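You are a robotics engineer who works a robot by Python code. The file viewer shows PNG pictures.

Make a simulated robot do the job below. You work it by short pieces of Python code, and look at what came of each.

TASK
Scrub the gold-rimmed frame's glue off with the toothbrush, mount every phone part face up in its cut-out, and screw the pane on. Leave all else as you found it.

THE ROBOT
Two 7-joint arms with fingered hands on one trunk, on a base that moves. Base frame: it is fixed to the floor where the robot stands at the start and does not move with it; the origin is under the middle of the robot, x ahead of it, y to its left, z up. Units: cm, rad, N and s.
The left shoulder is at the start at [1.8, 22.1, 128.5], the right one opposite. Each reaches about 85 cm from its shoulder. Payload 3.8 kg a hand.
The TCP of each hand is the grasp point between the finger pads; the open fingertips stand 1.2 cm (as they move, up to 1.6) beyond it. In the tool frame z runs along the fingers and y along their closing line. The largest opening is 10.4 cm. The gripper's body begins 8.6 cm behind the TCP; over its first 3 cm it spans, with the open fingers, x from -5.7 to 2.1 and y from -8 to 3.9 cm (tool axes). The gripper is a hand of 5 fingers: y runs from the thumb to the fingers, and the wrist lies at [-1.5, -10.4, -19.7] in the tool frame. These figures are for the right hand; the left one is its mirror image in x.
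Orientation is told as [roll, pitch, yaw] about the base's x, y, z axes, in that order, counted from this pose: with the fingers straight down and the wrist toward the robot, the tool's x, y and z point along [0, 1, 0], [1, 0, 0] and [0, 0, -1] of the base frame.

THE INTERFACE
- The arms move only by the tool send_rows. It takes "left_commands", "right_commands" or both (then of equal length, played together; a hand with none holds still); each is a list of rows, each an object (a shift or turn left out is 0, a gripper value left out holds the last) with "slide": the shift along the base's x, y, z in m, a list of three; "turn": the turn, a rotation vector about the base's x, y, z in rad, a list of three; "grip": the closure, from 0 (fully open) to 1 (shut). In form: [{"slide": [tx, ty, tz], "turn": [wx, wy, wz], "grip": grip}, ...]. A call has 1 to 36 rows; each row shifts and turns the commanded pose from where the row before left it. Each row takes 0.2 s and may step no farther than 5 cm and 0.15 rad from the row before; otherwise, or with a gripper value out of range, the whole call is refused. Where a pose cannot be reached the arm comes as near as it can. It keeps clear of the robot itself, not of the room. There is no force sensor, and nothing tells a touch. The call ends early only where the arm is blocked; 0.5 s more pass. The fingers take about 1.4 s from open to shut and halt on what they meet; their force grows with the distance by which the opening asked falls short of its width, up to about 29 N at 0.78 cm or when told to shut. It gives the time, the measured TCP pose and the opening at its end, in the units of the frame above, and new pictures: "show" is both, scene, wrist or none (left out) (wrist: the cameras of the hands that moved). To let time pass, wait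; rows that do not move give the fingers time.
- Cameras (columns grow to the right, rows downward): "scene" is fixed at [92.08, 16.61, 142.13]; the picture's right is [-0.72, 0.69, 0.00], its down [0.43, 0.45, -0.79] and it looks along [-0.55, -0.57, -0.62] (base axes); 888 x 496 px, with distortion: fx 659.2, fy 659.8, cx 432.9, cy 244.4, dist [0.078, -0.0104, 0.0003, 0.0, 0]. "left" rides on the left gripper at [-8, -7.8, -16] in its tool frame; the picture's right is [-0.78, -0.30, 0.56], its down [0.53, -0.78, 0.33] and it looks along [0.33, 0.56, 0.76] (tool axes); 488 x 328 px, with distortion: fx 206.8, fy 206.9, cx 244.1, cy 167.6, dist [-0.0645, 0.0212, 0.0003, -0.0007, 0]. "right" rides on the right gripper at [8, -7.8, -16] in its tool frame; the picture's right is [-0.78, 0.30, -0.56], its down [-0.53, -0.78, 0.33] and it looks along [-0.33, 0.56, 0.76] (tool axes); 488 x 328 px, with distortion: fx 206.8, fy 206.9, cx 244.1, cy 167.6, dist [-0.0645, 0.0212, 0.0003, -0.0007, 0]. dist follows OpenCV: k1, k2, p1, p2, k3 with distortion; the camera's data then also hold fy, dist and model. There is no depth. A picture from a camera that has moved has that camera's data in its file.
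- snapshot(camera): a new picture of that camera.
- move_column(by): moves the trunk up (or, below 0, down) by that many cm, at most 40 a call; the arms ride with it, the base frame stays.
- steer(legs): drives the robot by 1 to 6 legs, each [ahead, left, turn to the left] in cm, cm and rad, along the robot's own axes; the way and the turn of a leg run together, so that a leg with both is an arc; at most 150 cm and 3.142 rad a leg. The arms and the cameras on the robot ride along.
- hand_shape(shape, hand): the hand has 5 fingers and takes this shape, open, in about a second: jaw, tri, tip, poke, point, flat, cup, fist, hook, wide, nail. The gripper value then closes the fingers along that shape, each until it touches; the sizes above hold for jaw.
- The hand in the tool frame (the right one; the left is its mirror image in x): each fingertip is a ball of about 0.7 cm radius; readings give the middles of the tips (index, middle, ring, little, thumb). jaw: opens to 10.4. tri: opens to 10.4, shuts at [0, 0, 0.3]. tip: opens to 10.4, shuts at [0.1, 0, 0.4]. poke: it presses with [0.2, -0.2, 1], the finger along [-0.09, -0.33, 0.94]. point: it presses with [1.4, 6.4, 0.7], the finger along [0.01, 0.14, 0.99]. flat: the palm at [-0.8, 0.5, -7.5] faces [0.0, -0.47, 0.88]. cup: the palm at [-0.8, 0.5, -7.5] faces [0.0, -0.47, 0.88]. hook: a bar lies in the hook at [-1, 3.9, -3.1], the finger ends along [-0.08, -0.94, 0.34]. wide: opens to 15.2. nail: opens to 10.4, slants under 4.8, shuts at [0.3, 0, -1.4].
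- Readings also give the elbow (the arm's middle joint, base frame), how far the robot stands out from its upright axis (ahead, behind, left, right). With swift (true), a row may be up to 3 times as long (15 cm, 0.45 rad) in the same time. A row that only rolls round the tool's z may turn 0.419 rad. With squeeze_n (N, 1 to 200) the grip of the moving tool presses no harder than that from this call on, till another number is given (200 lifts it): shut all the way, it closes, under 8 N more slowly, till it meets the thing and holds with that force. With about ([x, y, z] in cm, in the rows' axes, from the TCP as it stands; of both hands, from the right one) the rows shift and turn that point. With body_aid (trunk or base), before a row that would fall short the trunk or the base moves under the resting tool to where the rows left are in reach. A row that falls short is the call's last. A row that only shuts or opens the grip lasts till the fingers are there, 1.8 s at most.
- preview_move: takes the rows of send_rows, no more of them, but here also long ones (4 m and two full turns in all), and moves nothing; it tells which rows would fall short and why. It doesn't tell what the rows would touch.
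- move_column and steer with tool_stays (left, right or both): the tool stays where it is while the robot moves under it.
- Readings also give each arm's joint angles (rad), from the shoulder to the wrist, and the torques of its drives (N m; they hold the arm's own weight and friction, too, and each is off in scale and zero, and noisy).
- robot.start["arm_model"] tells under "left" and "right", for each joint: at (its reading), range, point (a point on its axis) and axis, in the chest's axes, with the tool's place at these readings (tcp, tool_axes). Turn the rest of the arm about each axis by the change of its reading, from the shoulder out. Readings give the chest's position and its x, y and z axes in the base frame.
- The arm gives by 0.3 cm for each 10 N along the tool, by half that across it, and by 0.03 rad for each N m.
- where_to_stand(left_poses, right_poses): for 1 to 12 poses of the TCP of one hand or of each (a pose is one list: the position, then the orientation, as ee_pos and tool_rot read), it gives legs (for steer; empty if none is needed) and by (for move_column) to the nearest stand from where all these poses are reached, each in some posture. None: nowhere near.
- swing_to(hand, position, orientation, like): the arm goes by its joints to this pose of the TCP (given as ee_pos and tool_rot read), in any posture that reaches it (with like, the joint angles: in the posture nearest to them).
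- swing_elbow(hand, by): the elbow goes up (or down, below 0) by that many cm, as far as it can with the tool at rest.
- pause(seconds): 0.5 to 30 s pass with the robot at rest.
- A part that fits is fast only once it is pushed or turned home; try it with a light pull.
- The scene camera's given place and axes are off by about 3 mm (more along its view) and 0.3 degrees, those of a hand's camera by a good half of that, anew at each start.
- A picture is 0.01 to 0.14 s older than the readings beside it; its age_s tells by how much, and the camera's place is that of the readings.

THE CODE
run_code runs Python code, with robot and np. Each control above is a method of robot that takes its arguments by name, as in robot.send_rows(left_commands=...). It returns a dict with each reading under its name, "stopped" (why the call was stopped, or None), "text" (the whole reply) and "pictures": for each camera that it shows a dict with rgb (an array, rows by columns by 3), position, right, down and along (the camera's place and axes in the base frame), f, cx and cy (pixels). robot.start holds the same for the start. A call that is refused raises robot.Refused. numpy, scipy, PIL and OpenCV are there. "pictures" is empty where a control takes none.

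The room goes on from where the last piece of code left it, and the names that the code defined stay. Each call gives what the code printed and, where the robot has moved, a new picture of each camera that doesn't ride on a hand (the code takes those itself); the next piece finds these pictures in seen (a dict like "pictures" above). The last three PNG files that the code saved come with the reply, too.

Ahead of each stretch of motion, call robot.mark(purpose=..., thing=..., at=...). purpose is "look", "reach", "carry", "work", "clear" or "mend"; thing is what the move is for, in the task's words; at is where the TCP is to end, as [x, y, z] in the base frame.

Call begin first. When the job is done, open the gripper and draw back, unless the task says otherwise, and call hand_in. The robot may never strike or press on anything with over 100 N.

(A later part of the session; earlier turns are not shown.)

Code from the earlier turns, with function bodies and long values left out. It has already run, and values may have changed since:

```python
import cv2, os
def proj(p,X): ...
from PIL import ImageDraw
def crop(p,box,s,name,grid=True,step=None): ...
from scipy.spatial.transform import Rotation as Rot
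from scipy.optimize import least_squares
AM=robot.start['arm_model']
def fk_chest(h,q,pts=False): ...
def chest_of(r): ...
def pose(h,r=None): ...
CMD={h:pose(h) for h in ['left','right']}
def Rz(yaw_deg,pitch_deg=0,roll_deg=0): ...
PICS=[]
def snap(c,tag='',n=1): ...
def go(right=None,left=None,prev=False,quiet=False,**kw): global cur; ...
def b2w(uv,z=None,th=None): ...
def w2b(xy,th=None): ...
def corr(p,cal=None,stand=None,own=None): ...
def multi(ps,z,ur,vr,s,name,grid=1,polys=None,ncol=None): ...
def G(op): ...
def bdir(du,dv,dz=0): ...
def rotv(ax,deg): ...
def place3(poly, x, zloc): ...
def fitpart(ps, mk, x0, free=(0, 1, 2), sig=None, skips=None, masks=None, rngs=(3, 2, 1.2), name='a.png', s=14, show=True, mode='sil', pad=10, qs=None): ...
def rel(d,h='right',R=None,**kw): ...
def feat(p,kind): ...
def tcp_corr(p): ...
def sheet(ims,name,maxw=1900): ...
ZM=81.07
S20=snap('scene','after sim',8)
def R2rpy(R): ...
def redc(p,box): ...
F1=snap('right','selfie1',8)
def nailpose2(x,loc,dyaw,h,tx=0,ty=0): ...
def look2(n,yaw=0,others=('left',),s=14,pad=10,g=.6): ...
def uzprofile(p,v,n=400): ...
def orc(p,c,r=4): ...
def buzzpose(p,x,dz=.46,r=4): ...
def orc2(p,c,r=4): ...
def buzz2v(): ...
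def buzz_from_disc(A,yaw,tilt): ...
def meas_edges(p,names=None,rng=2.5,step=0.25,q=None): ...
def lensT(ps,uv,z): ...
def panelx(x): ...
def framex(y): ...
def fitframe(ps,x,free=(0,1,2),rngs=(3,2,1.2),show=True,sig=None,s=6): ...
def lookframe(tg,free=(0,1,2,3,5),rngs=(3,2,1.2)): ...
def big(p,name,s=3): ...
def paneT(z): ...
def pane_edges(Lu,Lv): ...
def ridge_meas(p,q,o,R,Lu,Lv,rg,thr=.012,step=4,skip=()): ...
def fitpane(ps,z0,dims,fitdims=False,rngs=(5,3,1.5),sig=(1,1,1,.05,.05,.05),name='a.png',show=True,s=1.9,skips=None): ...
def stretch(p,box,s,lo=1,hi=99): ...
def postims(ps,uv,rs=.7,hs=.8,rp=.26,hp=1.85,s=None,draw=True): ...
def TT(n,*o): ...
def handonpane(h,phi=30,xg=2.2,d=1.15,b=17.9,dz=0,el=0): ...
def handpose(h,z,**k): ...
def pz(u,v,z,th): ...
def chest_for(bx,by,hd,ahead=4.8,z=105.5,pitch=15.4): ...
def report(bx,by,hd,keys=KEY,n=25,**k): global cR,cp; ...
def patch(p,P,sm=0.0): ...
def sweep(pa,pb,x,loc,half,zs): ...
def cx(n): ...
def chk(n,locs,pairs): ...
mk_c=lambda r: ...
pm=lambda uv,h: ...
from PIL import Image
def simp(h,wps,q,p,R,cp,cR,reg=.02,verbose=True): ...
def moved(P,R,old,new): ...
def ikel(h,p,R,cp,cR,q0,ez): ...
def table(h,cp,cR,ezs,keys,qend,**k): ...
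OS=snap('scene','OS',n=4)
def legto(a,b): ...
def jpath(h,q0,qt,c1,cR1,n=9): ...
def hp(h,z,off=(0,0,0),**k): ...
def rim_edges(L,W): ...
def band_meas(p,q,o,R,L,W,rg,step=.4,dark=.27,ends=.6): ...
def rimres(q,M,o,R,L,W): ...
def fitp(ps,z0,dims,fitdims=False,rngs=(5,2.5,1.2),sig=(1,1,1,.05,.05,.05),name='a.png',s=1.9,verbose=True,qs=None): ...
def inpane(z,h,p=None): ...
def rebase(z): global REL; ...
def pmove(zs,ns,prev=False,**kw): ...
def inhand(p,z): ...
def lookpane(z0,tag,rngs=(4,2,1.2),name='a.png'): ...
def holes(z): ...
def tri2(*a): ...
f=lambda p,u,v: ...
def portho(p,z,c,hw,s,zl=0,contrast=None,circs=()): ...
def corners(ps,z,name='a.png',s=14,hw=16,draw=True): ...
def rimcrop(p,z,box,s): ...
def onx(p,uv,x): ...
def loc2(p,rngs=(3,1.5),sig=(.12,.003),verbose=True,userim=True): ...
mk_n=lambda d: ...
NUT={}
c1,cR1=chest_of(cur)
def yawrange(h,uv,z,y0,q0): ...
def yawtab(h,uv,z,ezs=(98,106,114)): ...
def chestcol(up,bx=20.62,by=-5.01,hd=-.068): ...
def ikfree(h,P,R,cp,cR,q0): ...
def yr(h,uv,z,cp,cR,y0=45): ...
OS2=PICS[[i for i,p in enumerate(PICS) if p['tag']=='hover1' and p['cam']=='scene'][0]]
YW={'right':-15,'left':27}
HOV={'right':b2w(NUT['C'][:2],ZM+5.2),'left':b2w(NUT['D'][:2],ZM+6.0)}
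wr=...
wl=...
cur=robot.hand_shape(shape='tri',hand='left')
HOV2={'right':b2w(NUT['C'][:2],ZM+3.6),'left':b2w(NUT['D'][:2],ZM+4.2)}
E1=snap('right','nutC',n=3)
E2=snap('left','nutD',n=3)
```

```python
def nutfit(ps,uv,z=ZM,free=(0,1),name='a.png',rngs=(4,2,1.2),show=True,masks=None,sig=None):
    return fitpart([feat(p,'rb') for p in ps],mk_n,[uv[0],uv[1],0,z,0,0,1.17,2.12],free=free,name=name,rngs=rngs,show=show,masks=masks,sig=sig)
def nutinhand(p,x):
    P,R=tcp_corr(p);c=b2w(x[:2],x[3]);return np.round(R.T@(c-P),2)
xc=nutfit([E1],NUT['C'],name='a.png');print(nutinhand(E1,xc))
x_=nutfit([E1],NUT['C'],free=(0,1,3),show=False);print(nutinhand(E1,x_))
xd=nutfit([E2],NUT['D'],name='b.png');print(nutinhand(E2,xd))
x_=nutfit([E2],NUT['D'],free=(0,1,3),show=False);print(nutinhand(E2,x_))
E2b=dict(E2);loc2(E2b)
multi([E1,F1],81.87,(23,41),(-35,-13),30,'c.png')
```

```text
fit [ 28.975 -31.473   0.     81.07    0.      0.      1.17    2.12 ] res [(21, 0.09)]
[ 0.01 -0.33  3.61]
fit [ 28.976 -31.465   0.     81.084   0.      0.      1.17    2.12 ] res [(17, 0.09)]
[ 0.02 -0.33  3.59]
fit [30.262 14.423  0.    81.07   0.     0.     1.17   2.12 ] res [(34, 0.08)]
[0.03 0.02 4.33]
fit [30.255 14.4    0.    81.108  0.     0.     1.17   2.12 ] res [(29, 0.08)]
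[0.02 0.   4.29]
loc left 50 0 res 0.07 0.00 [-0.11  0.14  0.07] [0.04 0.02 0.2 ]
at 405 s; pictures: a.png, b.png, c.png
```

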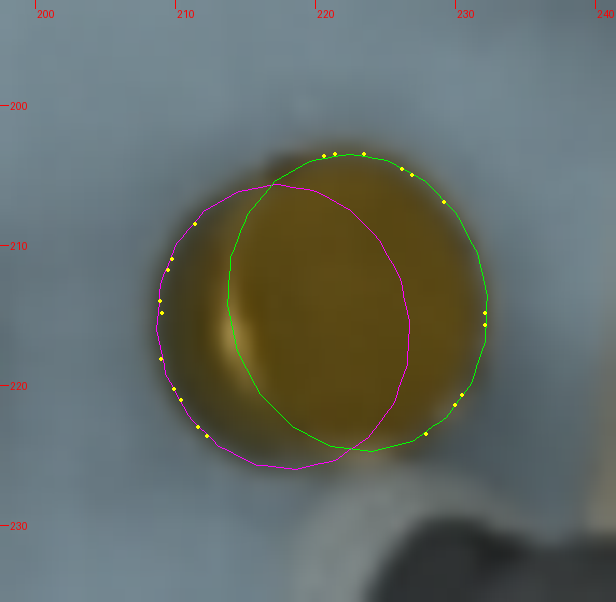

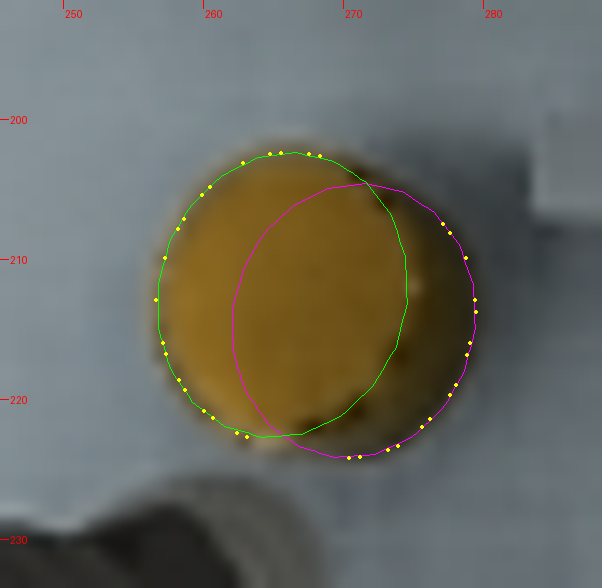

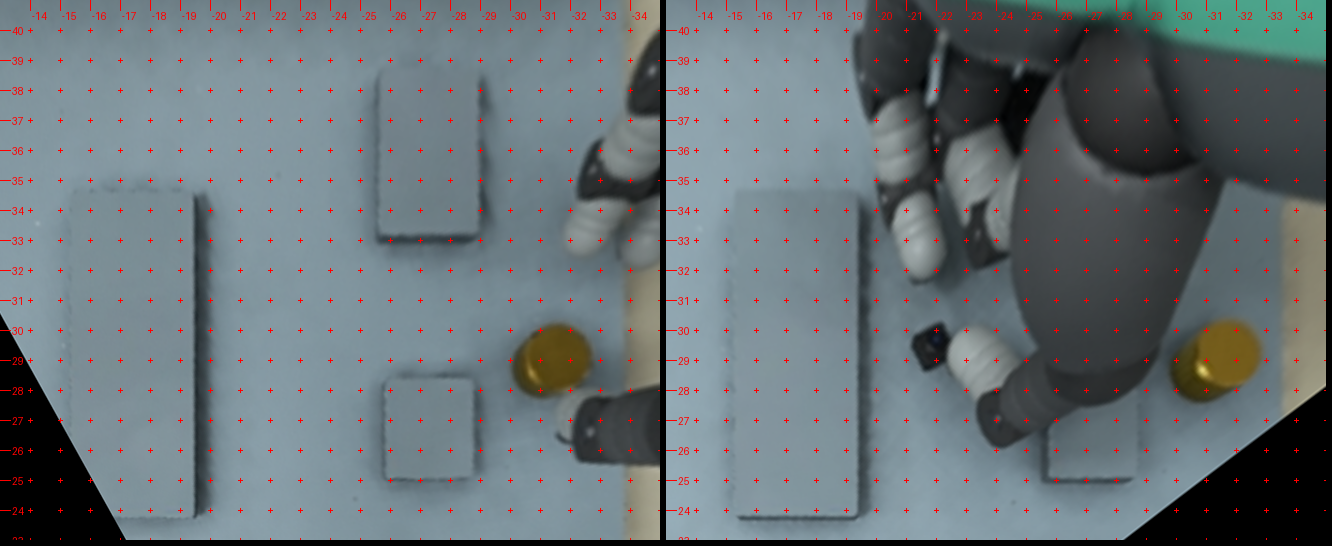

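```python
w={}
for h,p,x in (('right',E1,xc),('left',E2,xd)):
    P,R=tcp_corr(p);d=R@(R.T@(b2w(x[:2],x[3])-P)-[0,0,1.17])
    w[h]=[dict(p=CMD[h][0]+d*[1,1,.55],n=2),dict(p=CMD[h][0]+d,n=3,g0=G(3.7),g=G(3.0))]
go(right=w['right'],left=w['left'])
E3=snap('right','nutC',n=3);E4=snap('left','nutD',n=3)
xc=nutfit([E3],xc,name='a.png');print(nutinhand(E3,xc),cur['right_fingertips'])
xd=nutfit([E4],xd,name='b.png');print(nutinhand(E4,xd),cur['left_fingertips'])
```

```text
right t 406.0 pos [ 83.12 -56.36  82.27] err [0.2  0.17 0.04] rpy [  0.2   0.  -15. ] open 2.84 elbow [39.71, -54.62, 104.33] q [1.897, 1.187, -1.7, 1.33, 1.358, -0.892, 0.428] chest [25.7, -5.48, 105.14]
left t 406.0 pos [ 87.62 -10.68  82.27] err [-0.    0.11  0.16] rpy [ 0.  -0.2 27. ] open 2.74 elbow [60.23, 13.46, 106.19] q [1.95, 0.072, -1.799, 1.124, 1.107, -1.445, 1.662] chest [25.7, -5.48, 105.14]
fit [ 29.082 -31.399   0.     81.07    0.      0.      1.17    2.12 ] res [(28, 0.07)]
[-0.06  0.09  1.21] [[0.92, 2.23, 0.42], [-0.89, 2.18, 0.46], [-2.48, -0.69, -5.58], [-3.61, -0.75, -6.14], [-0.04, -2.31, 0.24]]
fit [30.194 14.296  0.    81.07   0.     0.     1.17   2.12 ] res [(25, 0.09)]
[-0.12 -0.05  1.15] [[-0.75, 2.18, 0.43], [0.84, 2.16, 0.43], [2.53, -0.73, -5.54], [3.72, -0.86, -6.23], [-0.01, -2.15, 0.32]]
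at 406 s; pictures: scene, a.png, b.png
```

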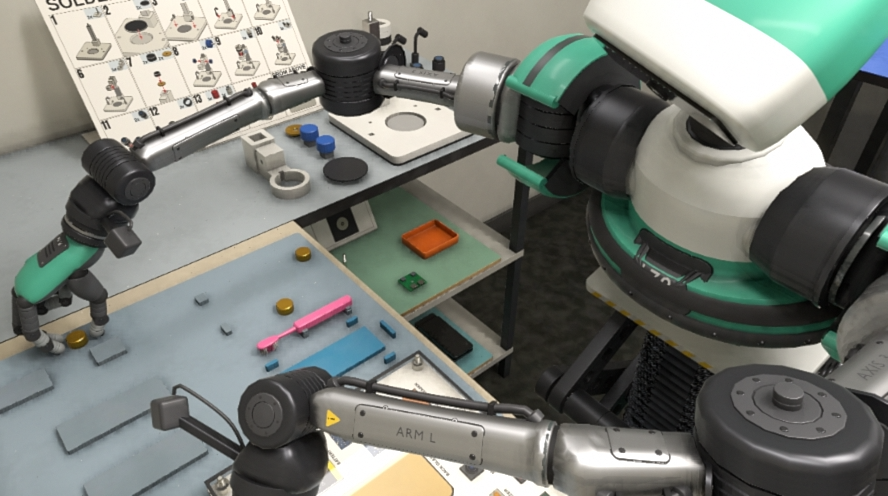

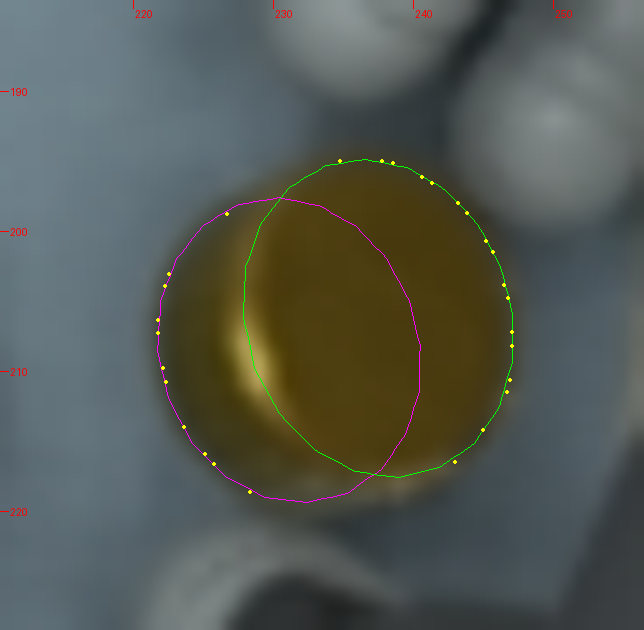

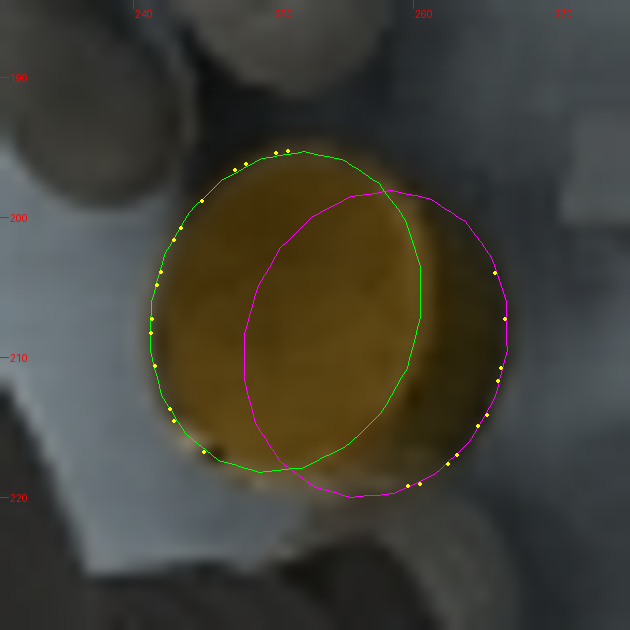

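```python
go(right=[dict(g=1.0,n=1)],left=[dict(g=1.0,n=1)],squeeze_n=10)
print(cur['right_fingertips'],cur['left_fingertips'])
robot.mark(purpose='carry',thing='cap nuts for the pane',at=list(np.round(b2w([24.6,0],85),1)))
go(right=[dict(p=CMD['right'][0]+[0,0,1.0],n=1),dict(p=CMD['right'][0]+[0,0,4.2],n=2)],left=[dict(p=CMD['left'][0]+[0,0,1.0],n=1),dict(p=CMD['left'][0]+[0,0,4.6],n=2)])
print(cur['right_fingertips'],cur['left_fingertips'])
E5=snap('right','nutC held',n=4);E6=snap('left','nutD held',n=4);E7=snap('scene','nuts held',n=3)
sheet([crop(E5,(205,170,270,235),9,'/tmp/x.bmp'),crop(E6,(220,170,285,235),9,'/tmp/x.bmp'),crop(E7,(30,285,110,350),9,'/tmp/x.bmp')],'a.png')
```

```text
right t 407.6 pos [ 83.16 -56.36  82.25] err [0.24 0.17 0.02] rpy [  0.2   0.1 -15. ] open 1.47 elbow [39.71, -54.62, 104.33] q [1.897, 1.187, -1.698, 1.33, 1.36, -0.894, 0.428] chest [25.72, -5.49, 105.13]
left t 407.6 pos [ 87.63 -10.7   82.22] err [0.01 0.09 0.11] rpy [ 0.  -0.2 27. ] open 1.53 elbow [60.23, 13.46, 106.19] q [1.948, 0.07, -1.799, 1.122, 1.105, -1.445, 1.662] chest [25.72, -5.49, 105.13]
[[0.87, 1.37, 0.4], [-0.88, 1.4, 0.39], [-2.38, -0.75, -6.21], [-3.58, -0.86, -6.71], [-0.02, -1.53, 0.28]] [[-0.89, 1.52, 0.43], [0.9, 1.38, 0.46], [2.46, -0.73, -6.14], [3.59, -0.7, -6.72], [-0.04, -1.47, 0.23]]
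right t 408.6 pos [ 83.01 -56.45  86.57] err [0.09 0.08 0.14] rpy [  0.2   0.1 -14.8] open 1.44 elbow [39.67, -54.65, 105.64] q [2.004, 1.187, -1.717, 1.332, 1.393, -0.977, 0.4] chest [25.67, -5.5, 105.16]
left t 408.6 pos [ 87.56 -10.97  87.01] err [-0.06 -0.18  0.3 ] rpy [-0.1 -0.2 27. ] open 1.54 elbow [60.09, 13.49, 108.73] q [2.026, 0.073, -1.766, 1.122, 1.161, -1.497, 1.616] chest [25.67, -5.5, 105.16]
[[0.87, 1.37, 0.4], [-0.88, 1.4, 0.39], [-2.5, -0.44, -6.46], [-3.69, -0.48, -7.19], [-0.02, -1.53, 0.28]] [[-0.89, 1.52, 0.43], [0.93, 1.32, 0.4], [2.49, -0.49, -6.5], [3.72, -0.61, -7.1], [-0.04, -1.47, 0.23]]
at 409 s; pictures: scene, a.png
```

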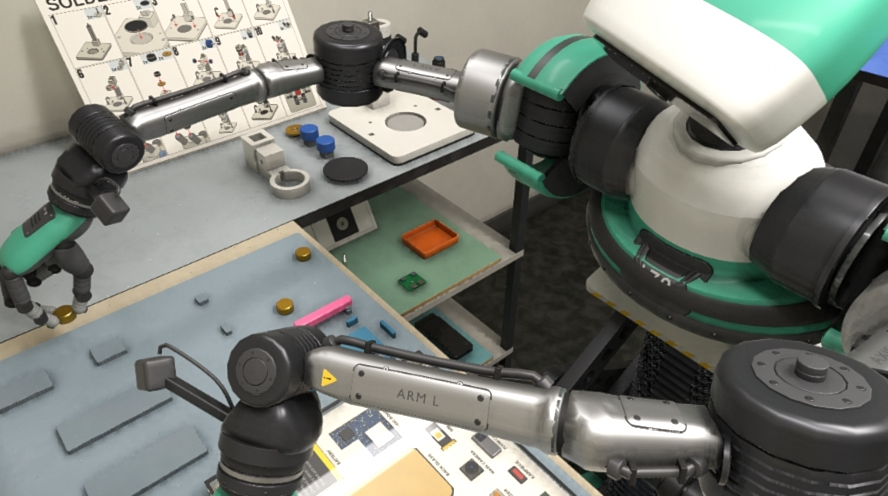

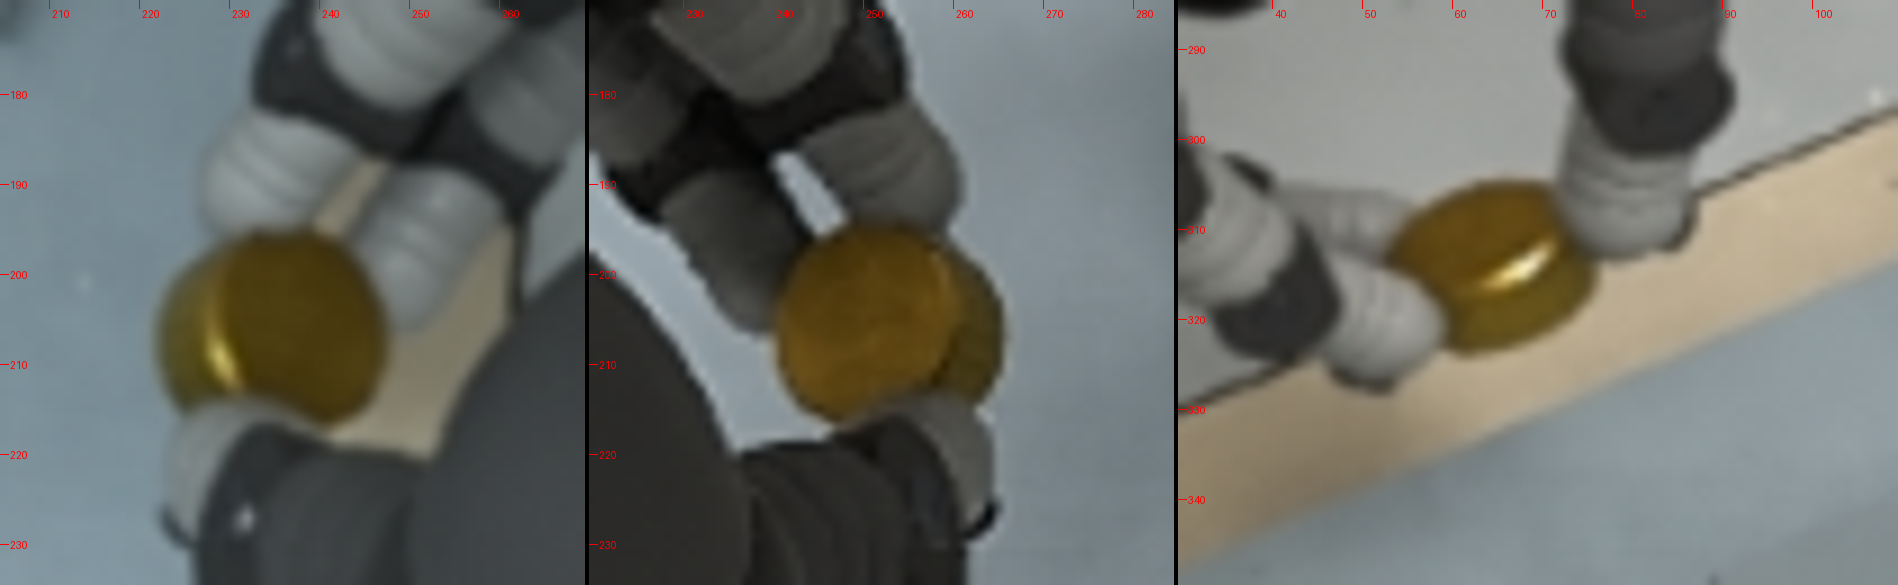

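```python
def thumbmask(p,h=None,idx=(4,),r=.95,P=None,R=None):
    h=h or p['cam'];q=corr(p);H,W=p['rgb'].shape[:2];m=np.zeros((H,W),np.uint8)
    if P is None: P,R=tcp_corr(p)
    for i in idx:
        w=P+R@np.array(cur[h+'_fingertips'][i]);w2=w+R@[0,-1.2 if i==4 else 1.5,-1.6]
        a,b=proj(q,w),proj(q,w2);rr=r*q['f']/((w-q['position'])@np.array(q['along']))
        cv2.line(m,tuple(np.round(a).astype(int).tolist()),tuple(np.round(b).astype(int).tolist()),1,int(2*rr))
    return m>0
def heldnut(p,name='a.png',c0=(0,0,1.2),free=(0,1,3,4,5),sig={3:.1,4:4,5:4}):
    P,R=tcp_corr(p);c=P+R@np.array(c0,float);x=nutfit([p],w2b(c),z=c[2],free=free,masks={0:thumbmask(p)},name=name,rngs=(2.5,1.5,1),sig=sig,show=bool(name))
    _,Rn=place3(mk_n(2),x,0);print('  in hand',nutinhand(p,x),'axis in tool deg',np.round(np.degrees((R.T@-Rn[:,2])[:2]),1));return x
xr=heldnut(E5,'a.png');xl=heldnut(E6,'b.png')
E7['own']=OS['own'].copy();P,R=tcp_corr(E5)
x2=nutfit([E5,E7],xr,z=xr[3],free=(0,1,3,4,5),masks={0:thumbmask(E5),1:thumbmask(E7,'right',(0,1,4),.9,P,R)},name='c.png',rngs=(2.5,1.5,1),sig={3:.1,4:4,5:4});print(nutinhand(E5,x2))
```

```text
fit [ 29.07  -31.503   0.     85.318  -0.406   0.051   1.17    2.12 ] res [(23, 0.1)]
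  in hand [-0.08  0.09  1.22] axis in tool deg [-0.5  0.1]
fit [30.316 14.51   0.    85.614  0.791  0.107  1.17   2.12 ] res [(23, 0.08)]
  in hand [-0.03  0.13  1.19] axis in tool deg [0.9 0.2]
fit [ 29.114 -31.514   0.     85.245   2.428   0.249   1.17    2.12 ] res [(21, 0.08), (15, 0.1)]
[-0.08  0.14  1.29]
at 409 s; pictures: a.png, b.png, c.png
```

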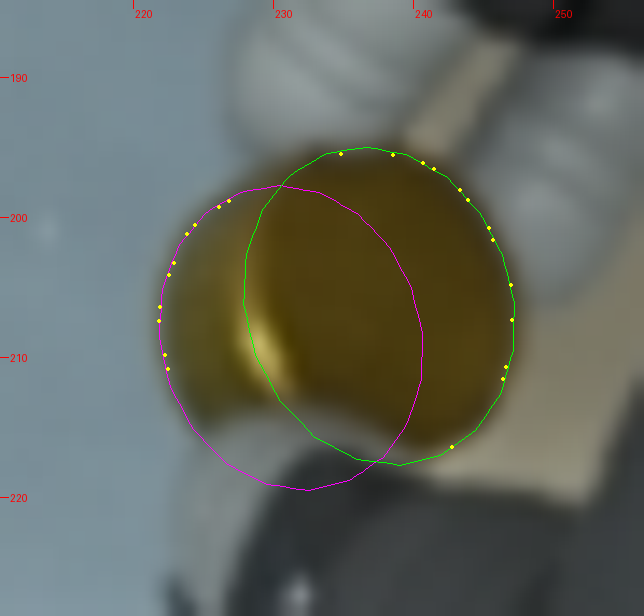

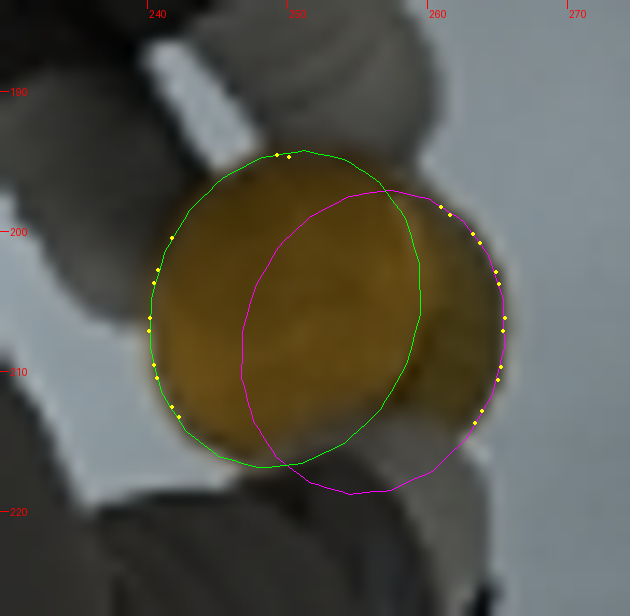

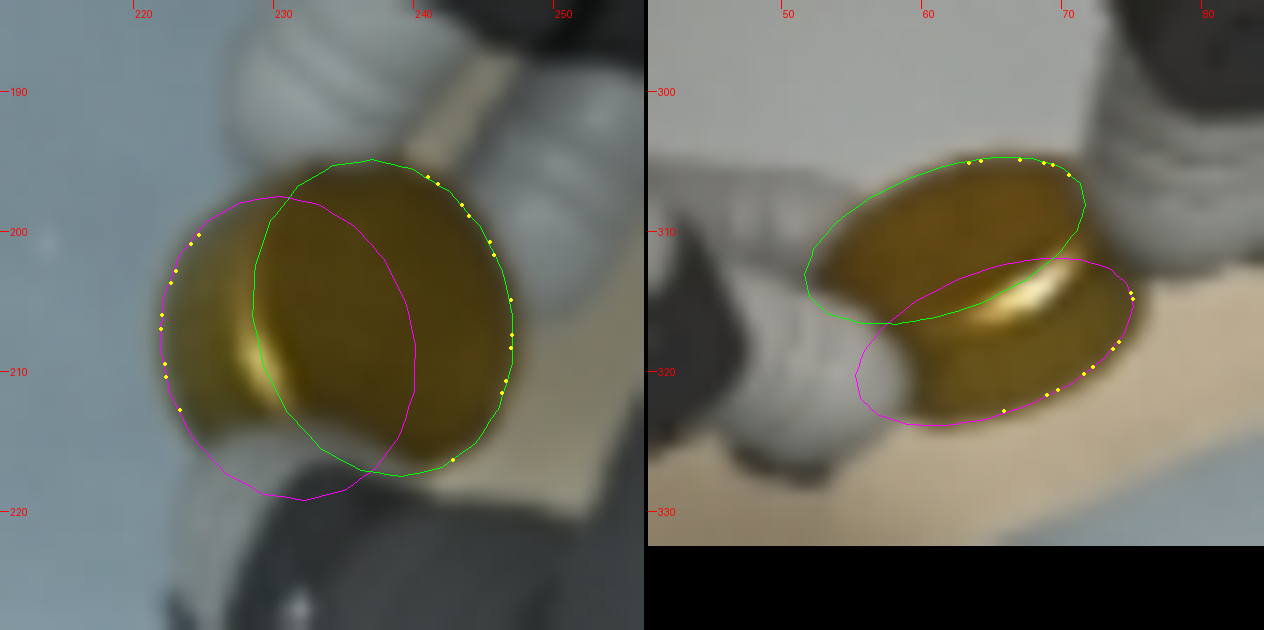

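```python
NH={'right':np.array([-.08,.09,1.22]),'left':np.array([-.03,.13,1.19])}
PO={'FR':np.array([24.61,0.]),'FL':np.array([24.61,33.6]),'NR':np.array([0.01,0.]),'NL':np.array([0.01,33.6])}
def nutpose(h,uv,zb,yaw,off=(0,0,0)):
    R=Rz(yaw);return dict(p=b2w(uv,zb)-R@NH[h]+np.array(off,float),R=R)
YW={'right':110,'left':100}
wr=[dict(nutpose('right',(26.5,-15),86.6,50),n=9),dict(nutpose('right',PO['FR'],85.4,110),n=9)]
wl=[dict(nutpose('left',(27.5,24),86.6,60),n=9),dict(nutpose('left',PO['FL'],85.4,100),n=9)]
c1,cR1=chest_of(cur)
for h,w in (('right',wr),('left',wl)): simp(h,w,np.array(cur[h+'_joint angles']),*pose(h),c1,cR1)
r=go(right=wr+[dict(nutpose('right',PO['FR'],84,0),n=13)],left=wl+[dict(nutpose('left',PO['FL'],84,-10),n=13)],prev=True)
if 'every row' in r['text']:
    go(right=wr,left=wl)
    G1=snap('right','over FR',n=4);G2=snap('left','over FL',n=4)
    sheet([Image.fromarray(p['rgb']).resize((927,623),Image.BICUBIC) for p in (G1,G2)],'a.png')
```

```text
right [ 26.4 -15. ] 87.8 [ 1.9   1.04 -1.54  1.31  2.   -1.15 -0.75] e 0.00 margin 0.86 elbow [ 44. -53. 105.] wrist [ 21. -24.] 108
right [24.6 -0.1] 86.6 [ 1.85  0.52 -1.49  0.9   2.17 -1.65 -1.56] e 0.00 margin 0.36 elbow [ 54. -42. 104.] wrist [30. -9.] 106
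left [27.4 23.9] 87.8 [ 2.04  0.2  -1.77  1.2   1.24 -1.81  2.04] e 0.00 margin 0.20 elbow [ 60.  17. 109.] wrist [21. 15.] 108
left [24.6 33.5] 86.6 [ 2.07  0.29 -1.89  1.11  1.51 -1.99  2.52] e 0.00 margin 0.02 elbow [ 60.  20. 110.] wrist [26. 23.] 106
preview 31 every row is in reach
left fingertips at the last pose, as now bent (base frame): [[84.6, 7.5, 84.9], [84.7, 9.3, 84.9], [83.2, 11.2, 91.8], [83.3, 12.4, 92.4], [81.8, 8.9, 85.0]]
right fingertips at the last pose, as now bent (base frame): [[82.6, -24.0, 84.8], [82.6, -25.8, 84.8], [80.7, -27.4, 91.7], [80.7, -28.6, 92.3], [79.7, -24.9, 84.9]]
right t 412.7 pos [ 81.15 -25.05  86.61] err [ 0.15 -0.   -0.01] rpy [  0.1  -0.2 110.1] open 1.45 elbow [53.97, -41.26, 104.53] q [1.836, 0.503, -1.464, 0.876, 2.149, -1.66, -1.567] chest [25.71, -5.43, 105.19]
left t 412.7 pos [83.51  8.51 86.8 ] err [0.1  0.06 0.21] rpy [  0.   -0.3 100. ] open 1.38 elbow [59.27, 19.59, 111.5] q [2.147, 0.264, -2.028, 1.108, 1.635, -1.922, 2.515] chest [25.71, -5.43, 105.19]
at 413 s; pictures: scene, a.png
```

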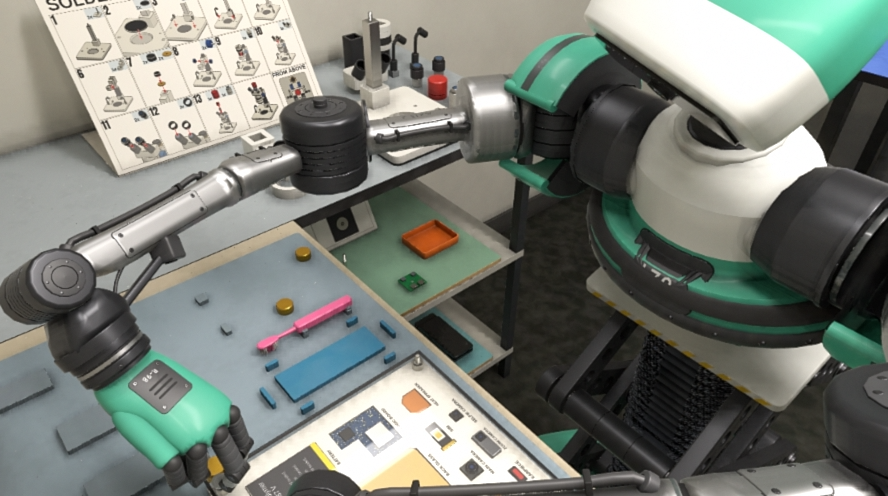

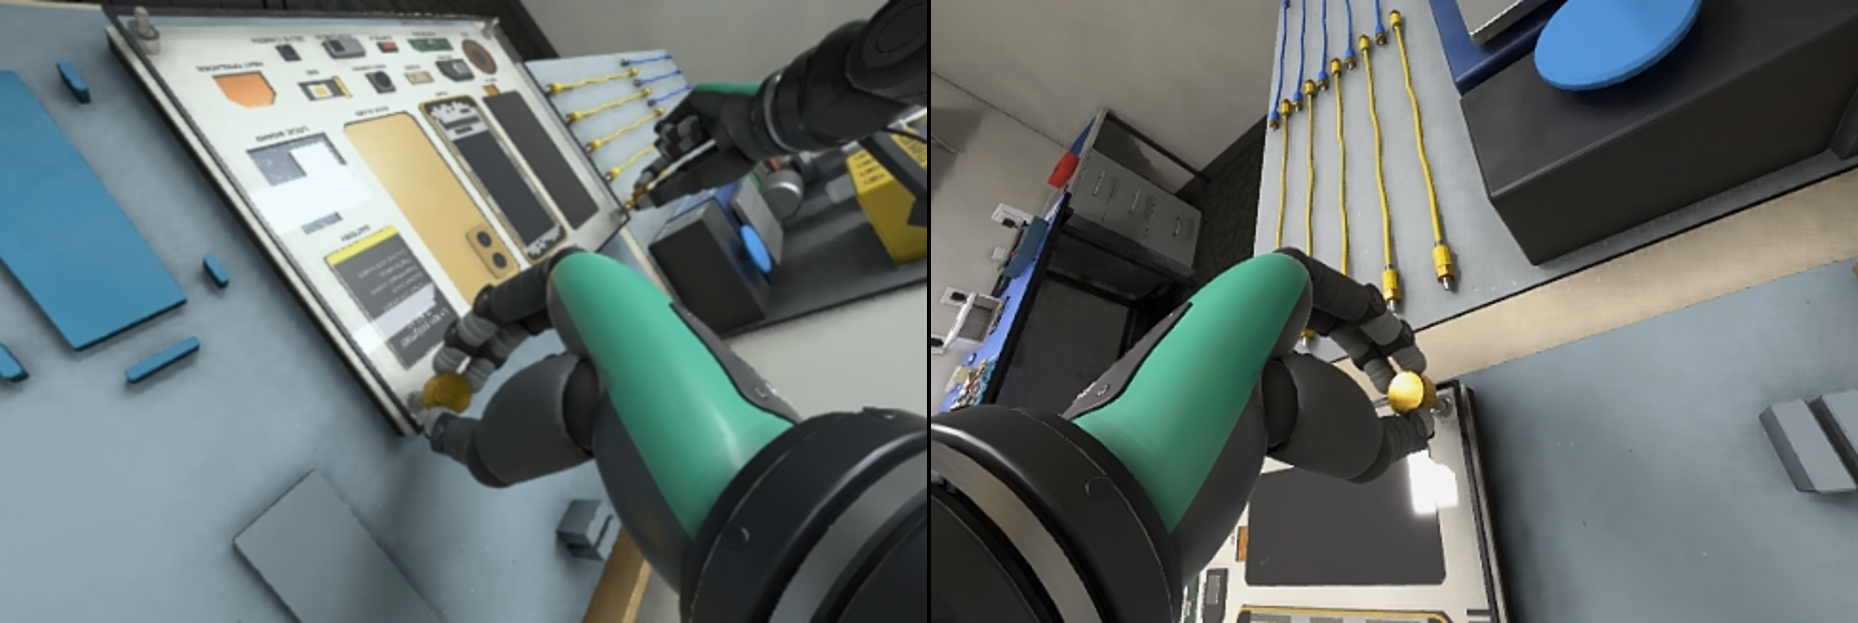

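```python
def overpost(p,post,name='a.png',fit=True,loc=True,s=16):
    h=p['cam']
    if loc: loc2(p)
    P,R=tcp_corr(p)
    if fit:
        x=heldnut(p,None,NH[h],free=(0,1),sig=None)
    else: c=P+R@NH[h];x=np.r_[w2b(c),0,c[2],0,0,1.17,2.12]
    print('  nut - post',np.round(x[:2]-PO[post],2),'bottom z %.2f'%x[3])
    q=corr(p);uv=proj(q,b2w(PO[post],84.3));box=(int(uv[0]-28),int(uv[1]-24),int(uv[0]+28),int(uv[1]+24));im=crop(p,box,s,'/tmp/x.bmp');d=ImageDraw.Draw(im);t=np.linspace(0,2*np.pi,33);C=np.c_[np.cos(t),np.sin(t)]
    def dots(Pw,col):
        for a,b in (proj(q,Pw)-box[:2]+.5)*s: d.ellipse([a-1.3,b-1.3,a+1.3,b+1.3],fill=col)
    dots(b2w(PO[post]+.2*C[::2],84.33),(0,0,255));dots(b2w(PO[post]+.7*C,83.28),(0,200,0));dots(b2w(x[:2]+1.06*C,x[3]),(255,0,255));dots(b2w(x[:2]+1.06*C,x[3]+1.17),(255,0,0))
    if name: im.save(name)
    return x,im
xr,i1=overpost(G1,'FR',None);xl,i2=overpost(G2,'FL',None);sheet([i1,i2],'a.png')
```

```text
loc right 318 96 res 0.11 0.09 [ 0.07 -0.04  0.02] [-0.02  0.    0.07]
fit [24.812  0.12   0.    85.379  0.     0.     1.17   2.12 ] res [(26, 0.1)]
  in hand [-0.09  0.1   1.22] axis in tool deg [-0.1 -0.1]
  nut - post [0.2  0.12] bottom z 85.38
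loc left 97 3 res 0.09 0.30 [-0.02  0.14  0.02] [-0.04  0.    0.13]
fit [24.476 33.676  0.    85.595  0.     0.     1.17   2.12 ] res [(20, 0.15)]
  in hand [-0.02  0.09  1.19] axis in tool deg [-0.  -0.3]
  nut - post [-0.13  0.08] bottom z 85.60
at 413 s; pictures: a.png
```

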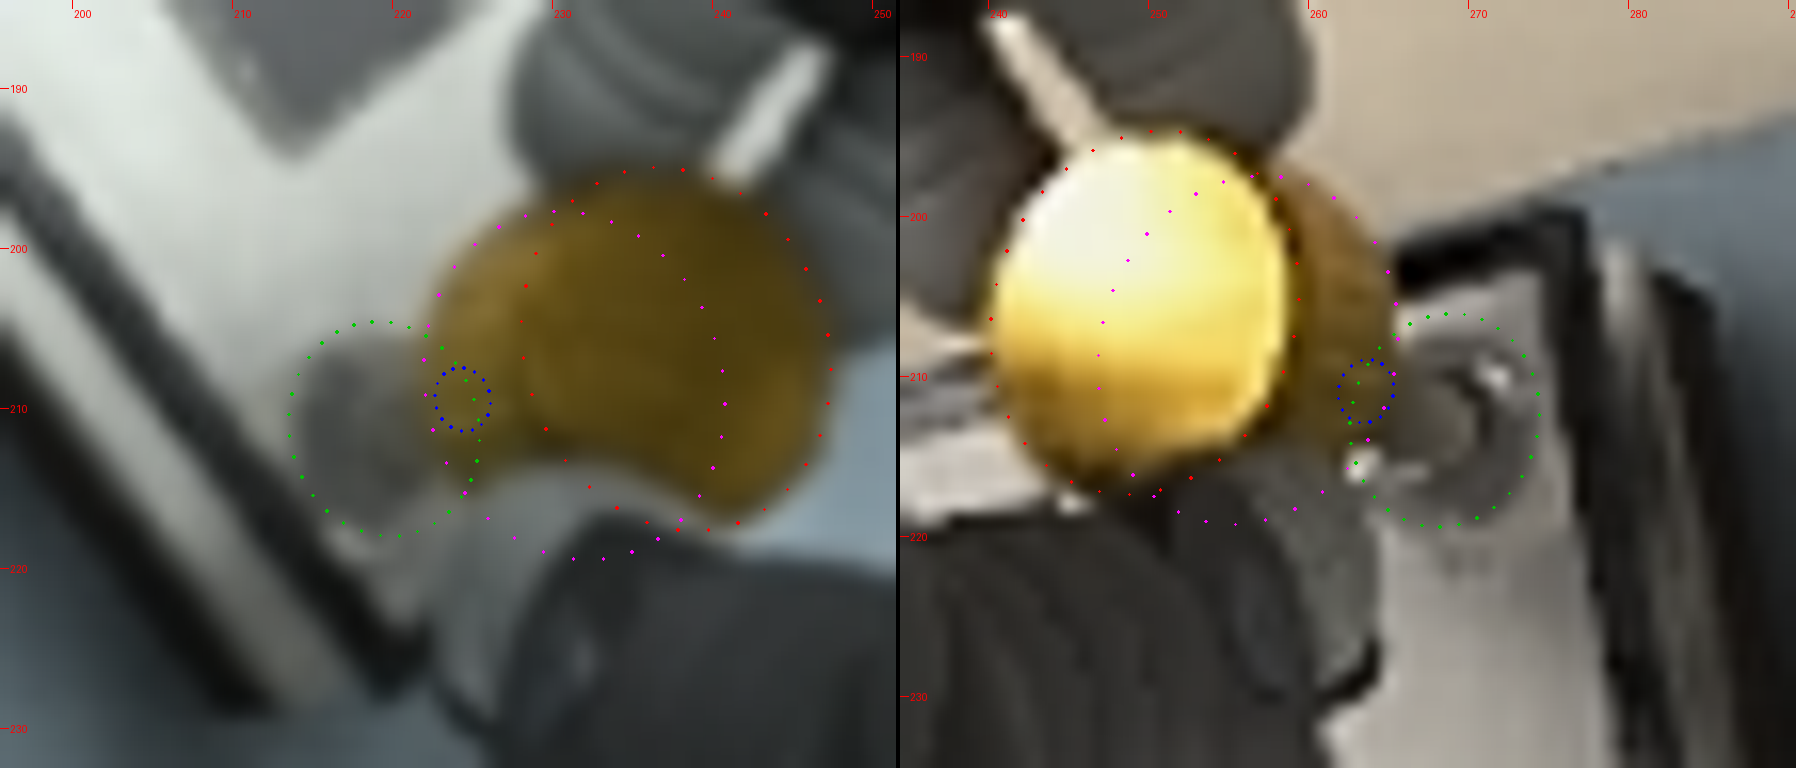

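```python
robot.mark(purpose='work',thing='cap nut on the far right post',at=list(np.round(b2w(PO['FR'],83.58+1.22),1)))
def tonut(h,x,post,zb,n=3,gain=1.0,**kw):
    d=b2w(PO[post],zb)-b2w(x[:2],x[3]);d[:2]*=gain
    return rel(d,h=h,n=n,**kw)
tonut('right',xr,'FR',84.5,n=4)
G3=snap('right','FR low',n=4);xr,i1=overpost(G3,'FR')
```

```text
right t 413.9 pos [ 80.92 -25.19  85.73] err [ 0.13 -0.04 -0.01] rpy [  0.1  -0.2 110. ] open 1.45 elbow [53.76, -41.56, 104.01] q [1.82, 0.515, -1.463, 0.894, 2.142, -1.646, -1.569] chest [25.7, -5.42, 105.19]
loc right 326 100 res 0.11 0.11 [ 0.07 -0.05  0.01] [-0.03 -0.    0.19]
fit [24.636 -0.092  0.    84.541  0.     0.     1.17   2.12 ] res [(25, 0.1)]
  in hand [-0.08  0.1   1.22] axis in tool deg [-0.1 -0.1]
  nut - post [ 0.03 -0.09] bottom z 84.54
at 414 s; pictures: scene, a.png
```

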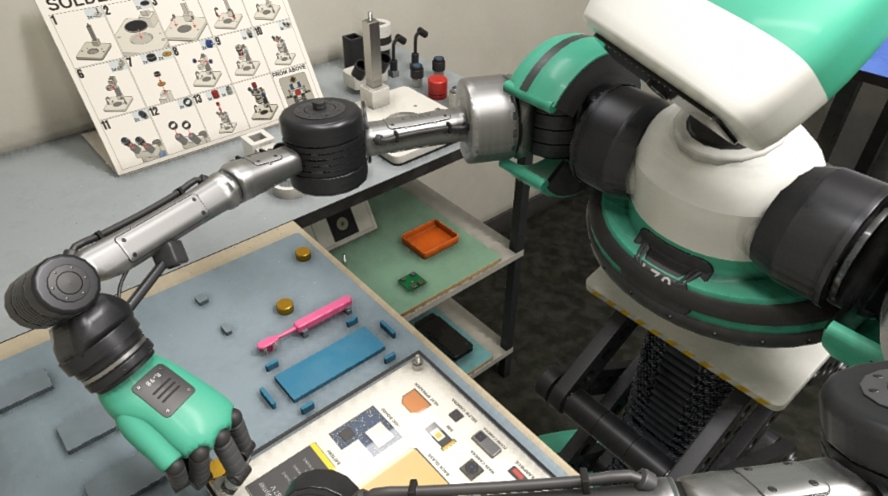

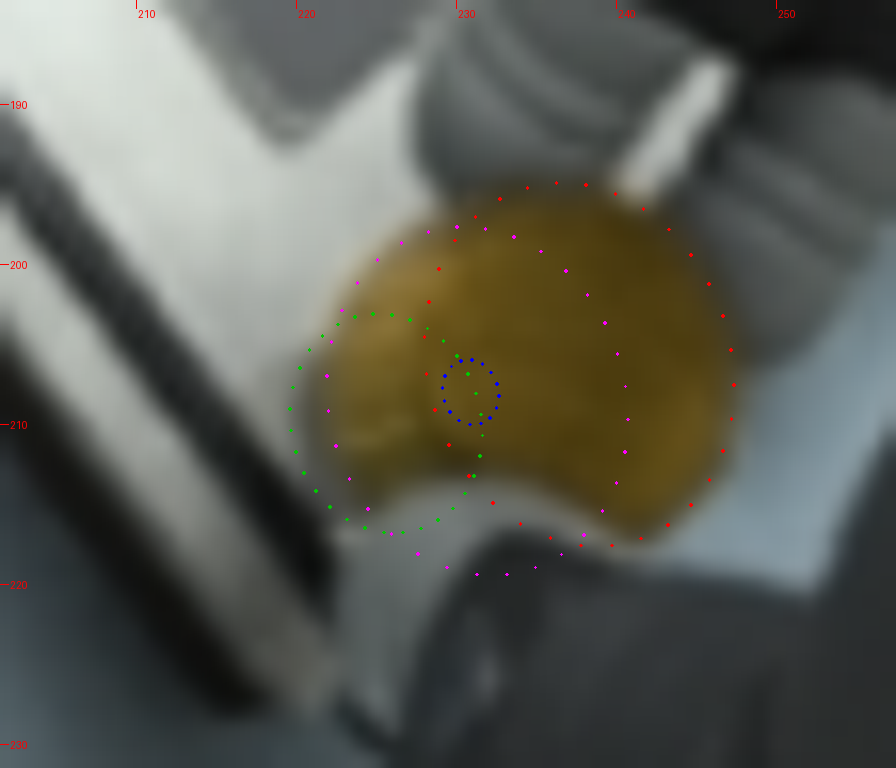

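```python
tonut('right',xr,'FR',84.03,n=4,gain=.8)
G4=snap('right','FR on',n=4);loc2(G4);xr=heldnut(G4,'a.png',NH['right']);print(np.round(xr[:2]-PO['FR'],2),cur['right_fingertips'],cur['right_joint torques'])
```

```text
right t 415.3 pos [ 80.92 -25.16  85.31] err [ 0.14 -0.08  0.08] rpy [  0.1  -0.2 110. ] open 1.45 elbow [54.04, -41.15, 103.51] q [1.812, 0.515, -1.463, 0.895, 2.138, -1.639, -1.571] chest [25.7, -5.42, 105.19]
loc right 295 98 res 0.10 0.08 [ 0.1  -0.06  0.18] [0.   0.09 0.15]
fit [24.604  0.039  0.    84.075  0.903  0.784  1.17   2.12 ] res [(23, 0.06)]
  in hand [-0.09  0.1   1.21] axis in tool deg [0.3 1.1]
[-0.01  0.04] [[0.77, 1.36, 0.44], [-0.88, 1.4, 0.39], [-2.49, -0.44, -6.47], [-3.69, -0.48, -7.19], [-0.02, -1.53, 0.28]] [16.67, -0.09, 6.45, 0.48, 0.72, -0.07, -0.04]
at 415 s; pictures: scene, a.png
```

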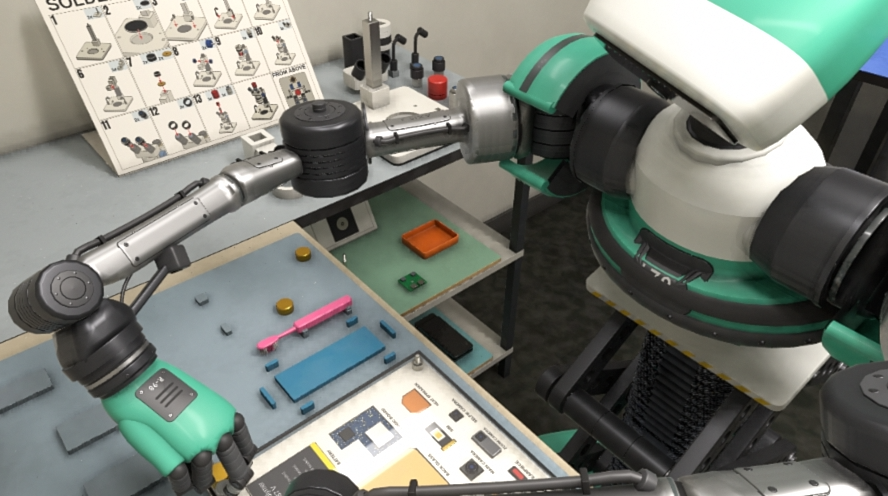

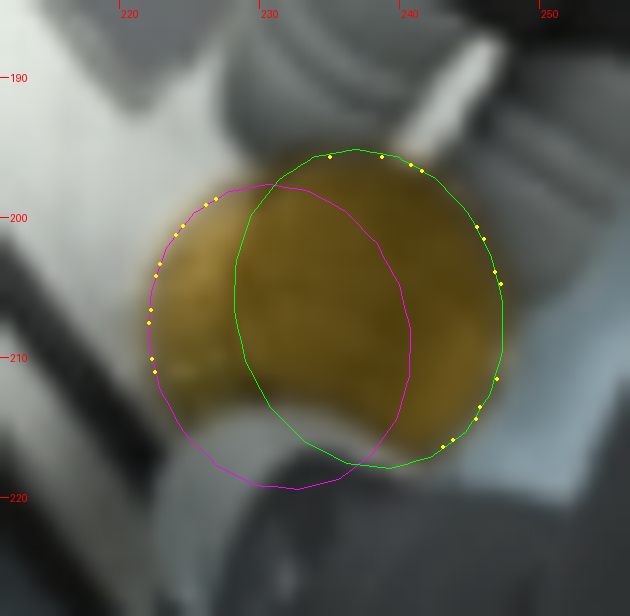

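```python
rel([0,0,-.3],n=3)
G5=snap('right','FR on2',n=4);loc2(G5);xr=heldnut(G5,None,NH['right']);print(np.round(xr[:2]-PO['FR'],2),cur['right_fingertips'],cur['right_joint torques'])
```

```text
right t 416.1 pos [ 81.04 -25.04  84.94] err [0.26 0.04 0.01] rpy [ -0.1  -0.2 110. ] open 1.44 elbow [53.42, -41.81, 103.46] q [1.806, 0.515, -1.461, 0.897, 2.136, -1.635, -1.574] chest [25.71, -5.41, 105.19]
loc right 313 96 res 0.09 0.08 [-0.05 -0.07  0.19] [-0.02  0.06  0.05]
fit [24.663  0.028  0.    83.803  1.115  2.48   1.17   2.12 ] res [(25, 0.09)]
  in hand [-0.1   0.11  1.22] axis in tool deg [1.7 2. ]
[0.05 0.03] [[0.77, 1.36, 0.44], [-0.88, 1.4, 0.39], [-2.49, -0.44, -6.47], [-3.69, -0.48, -7.19], [-0.02, -1.53, 0.28]] [16.53, 0.88, 6.38, 0.53, 0.71, -0.38, 0.03]
at 416 s; pictures: scene
```

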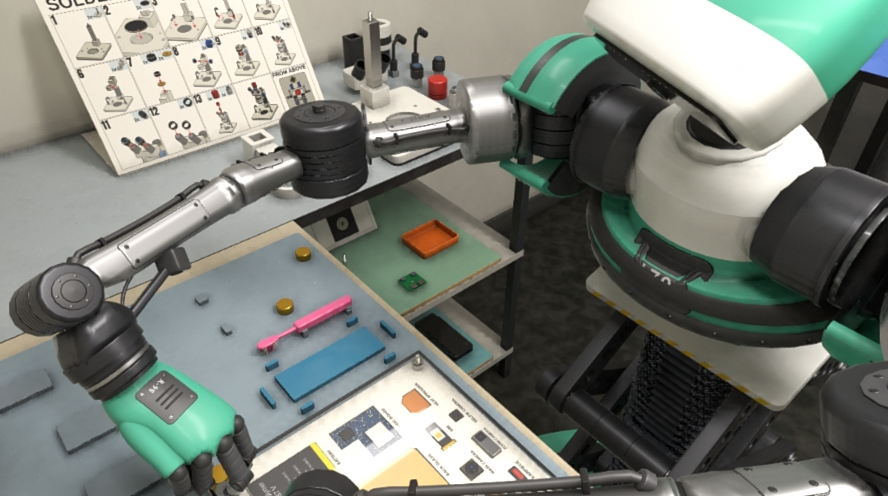

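```python
rel([0,0,-.25],n=3)
G6=snap('right','FR on3',n=4);loc2(G6);xr=heldnut(G6,'a.png',NH['right']);print(np.round(xr[:2]-PO['FR'],2),cur['right_fingertips'],cur['right_joint torques'])
P,R=tcp_corr(G6);print('tcp z',P[2],[round(tcp_corr(p)[0][2],2) for p in (G1,G3,G4,G5)])
```

```text
right t 417.0 pos [ 80.96 -25.12  84.89] err [ 0.18 -0.04  0.21] rpy [ -0.1  -0.1 110. ] open 1.48 elbow [53.61, -41.37, 103.44] q [1.803, 0.515, -1.459, 0.897, 2.135, -1.634, -1.576] chest [25.66, -5.4, 105.2]
loc right 310 107 res 0.11 0.11 [-0.01  0.07 -0.09] [-0.07  0.02  0.14]
fit [24.669  0.09   0.    83.724  0.706  1.644  1.17   2.12 ] res [(26, 0.09)]
  in hand [-0.14  0.12  1.19] axis in tool deg [1.2 1.2]
[0.06 0.09] [[0.86, 1.32, 0.33], [-0.81, 1.31, 0.47], [-2.49, -0.44, -6.47], [-3.69, -0.48, -7.19], [-0.02, -1.53, 0.28]] [14.03, 0.73, 4.98, 0.46, 0.32, -0.31, 0.01]
tcp z 84.91644450187769 [np.float64(86.6), np.float64(85.76), np.float64(85.29), np.float64(85.02)]
at 417 s; pictures: scene, a.png
```

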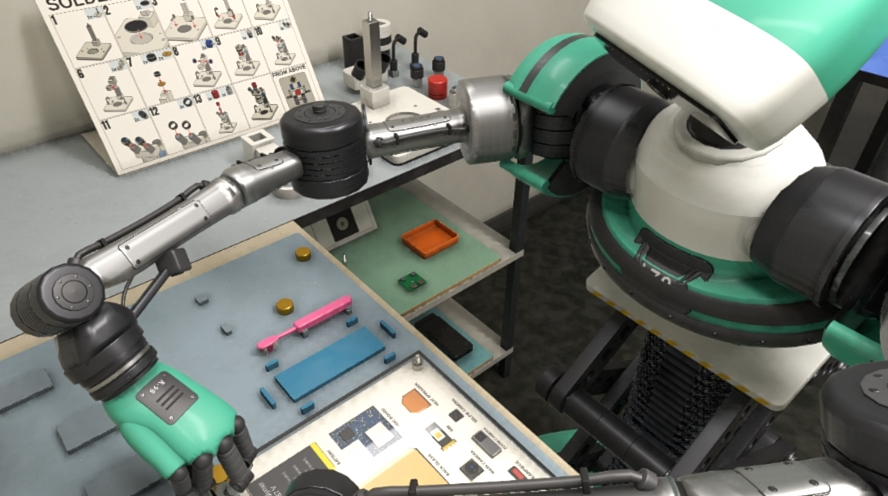

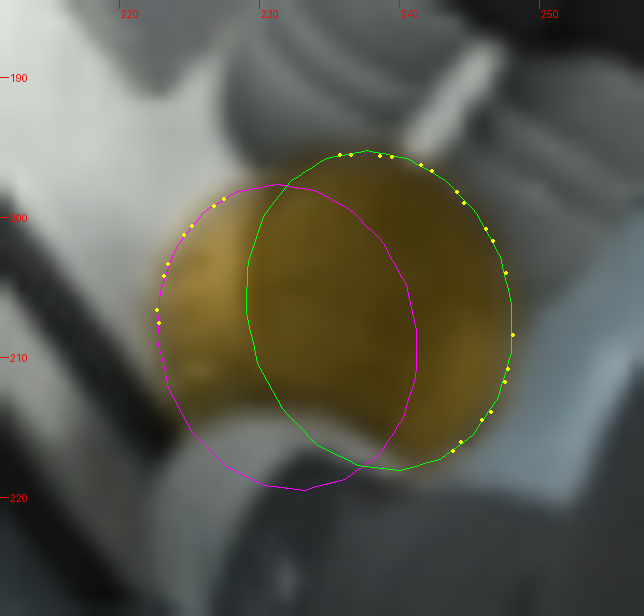

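```python
NH['right']=np.array([-.11,.11,1.2])
CEN={'right':CMD['right'][0]+CMD['right'][1]@NH['right']-bdir(.04,.06,0)}
def turnwps(h,y0,y1,dz=0,step=8.3):
    n=int(np.ceil(abs(y1-y0)/step));c=CEN[h].copy();w=[]
    for i in range(1,n+1):
        R=Rz(y0+(y1-y0)*i/n);w.append(dict(p=c+[0,0,dz*i/n]-R@NH[h],R=R,n=1))
    CEN[h]=c+[0,0,dz];YW[h]=y1
    return w
def wrench(h):
    q=np.array(cur[h+'_joint angles']);return cur[h+'_joint torques'],[cur[h+'_fingertips'][i] for i in (0,1,4)]
def nutlook(h,post,name='a.png',free=(0,1,3,4,5)):
    p=snap(h,post+' turn',n=4);loc2(p);x=heldnut(p,name,NH[h],free=free);print('  off',np.round(x[:2]-PO[post],2),'tcp z %.2f'%tcp_corr(p)[0][2],wrench(h));return x,p
go(right=turnwps('right',110,0,-.02))
xr,G7=nutlook('right','FR')
```

```text
right t 420.3 pos [ 80.95 -24.89  84.74] err [ 0.26 -0.01  0.08] rpy [ 0.3 -0.3  0.1] open 1.54 elbow [47.26, -49.62, 107.7] q [2.04, 0.866, -1.806, 1.829, 1.122, -1.07, 1.047] chest [25.44, -5.35, 105.39]
loc right 14 7 res 0.07 0.09 [-0.21  0.    0.13] [-0.12  0.05  0.16]
fit [24.608 -0.055  0.    83.771  1.059 -1.346  1.17   2.12 ] res [(26, 0.09)]
  in hand [-0.14  0.14  1.15] axis in tool deg [0.7 1.2]
  off [-0.   -0.06] tcp z 84.92 ([11.88, -2.09, 7.51, -0.06, -0.13, 0.39, 0.07], [[0.81, 1.22, 0.29], [-0.85, 1.41, 0.44], [-0.02, -1.52, 0.21]])
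at 420 s; pictures: scene, a.png
```

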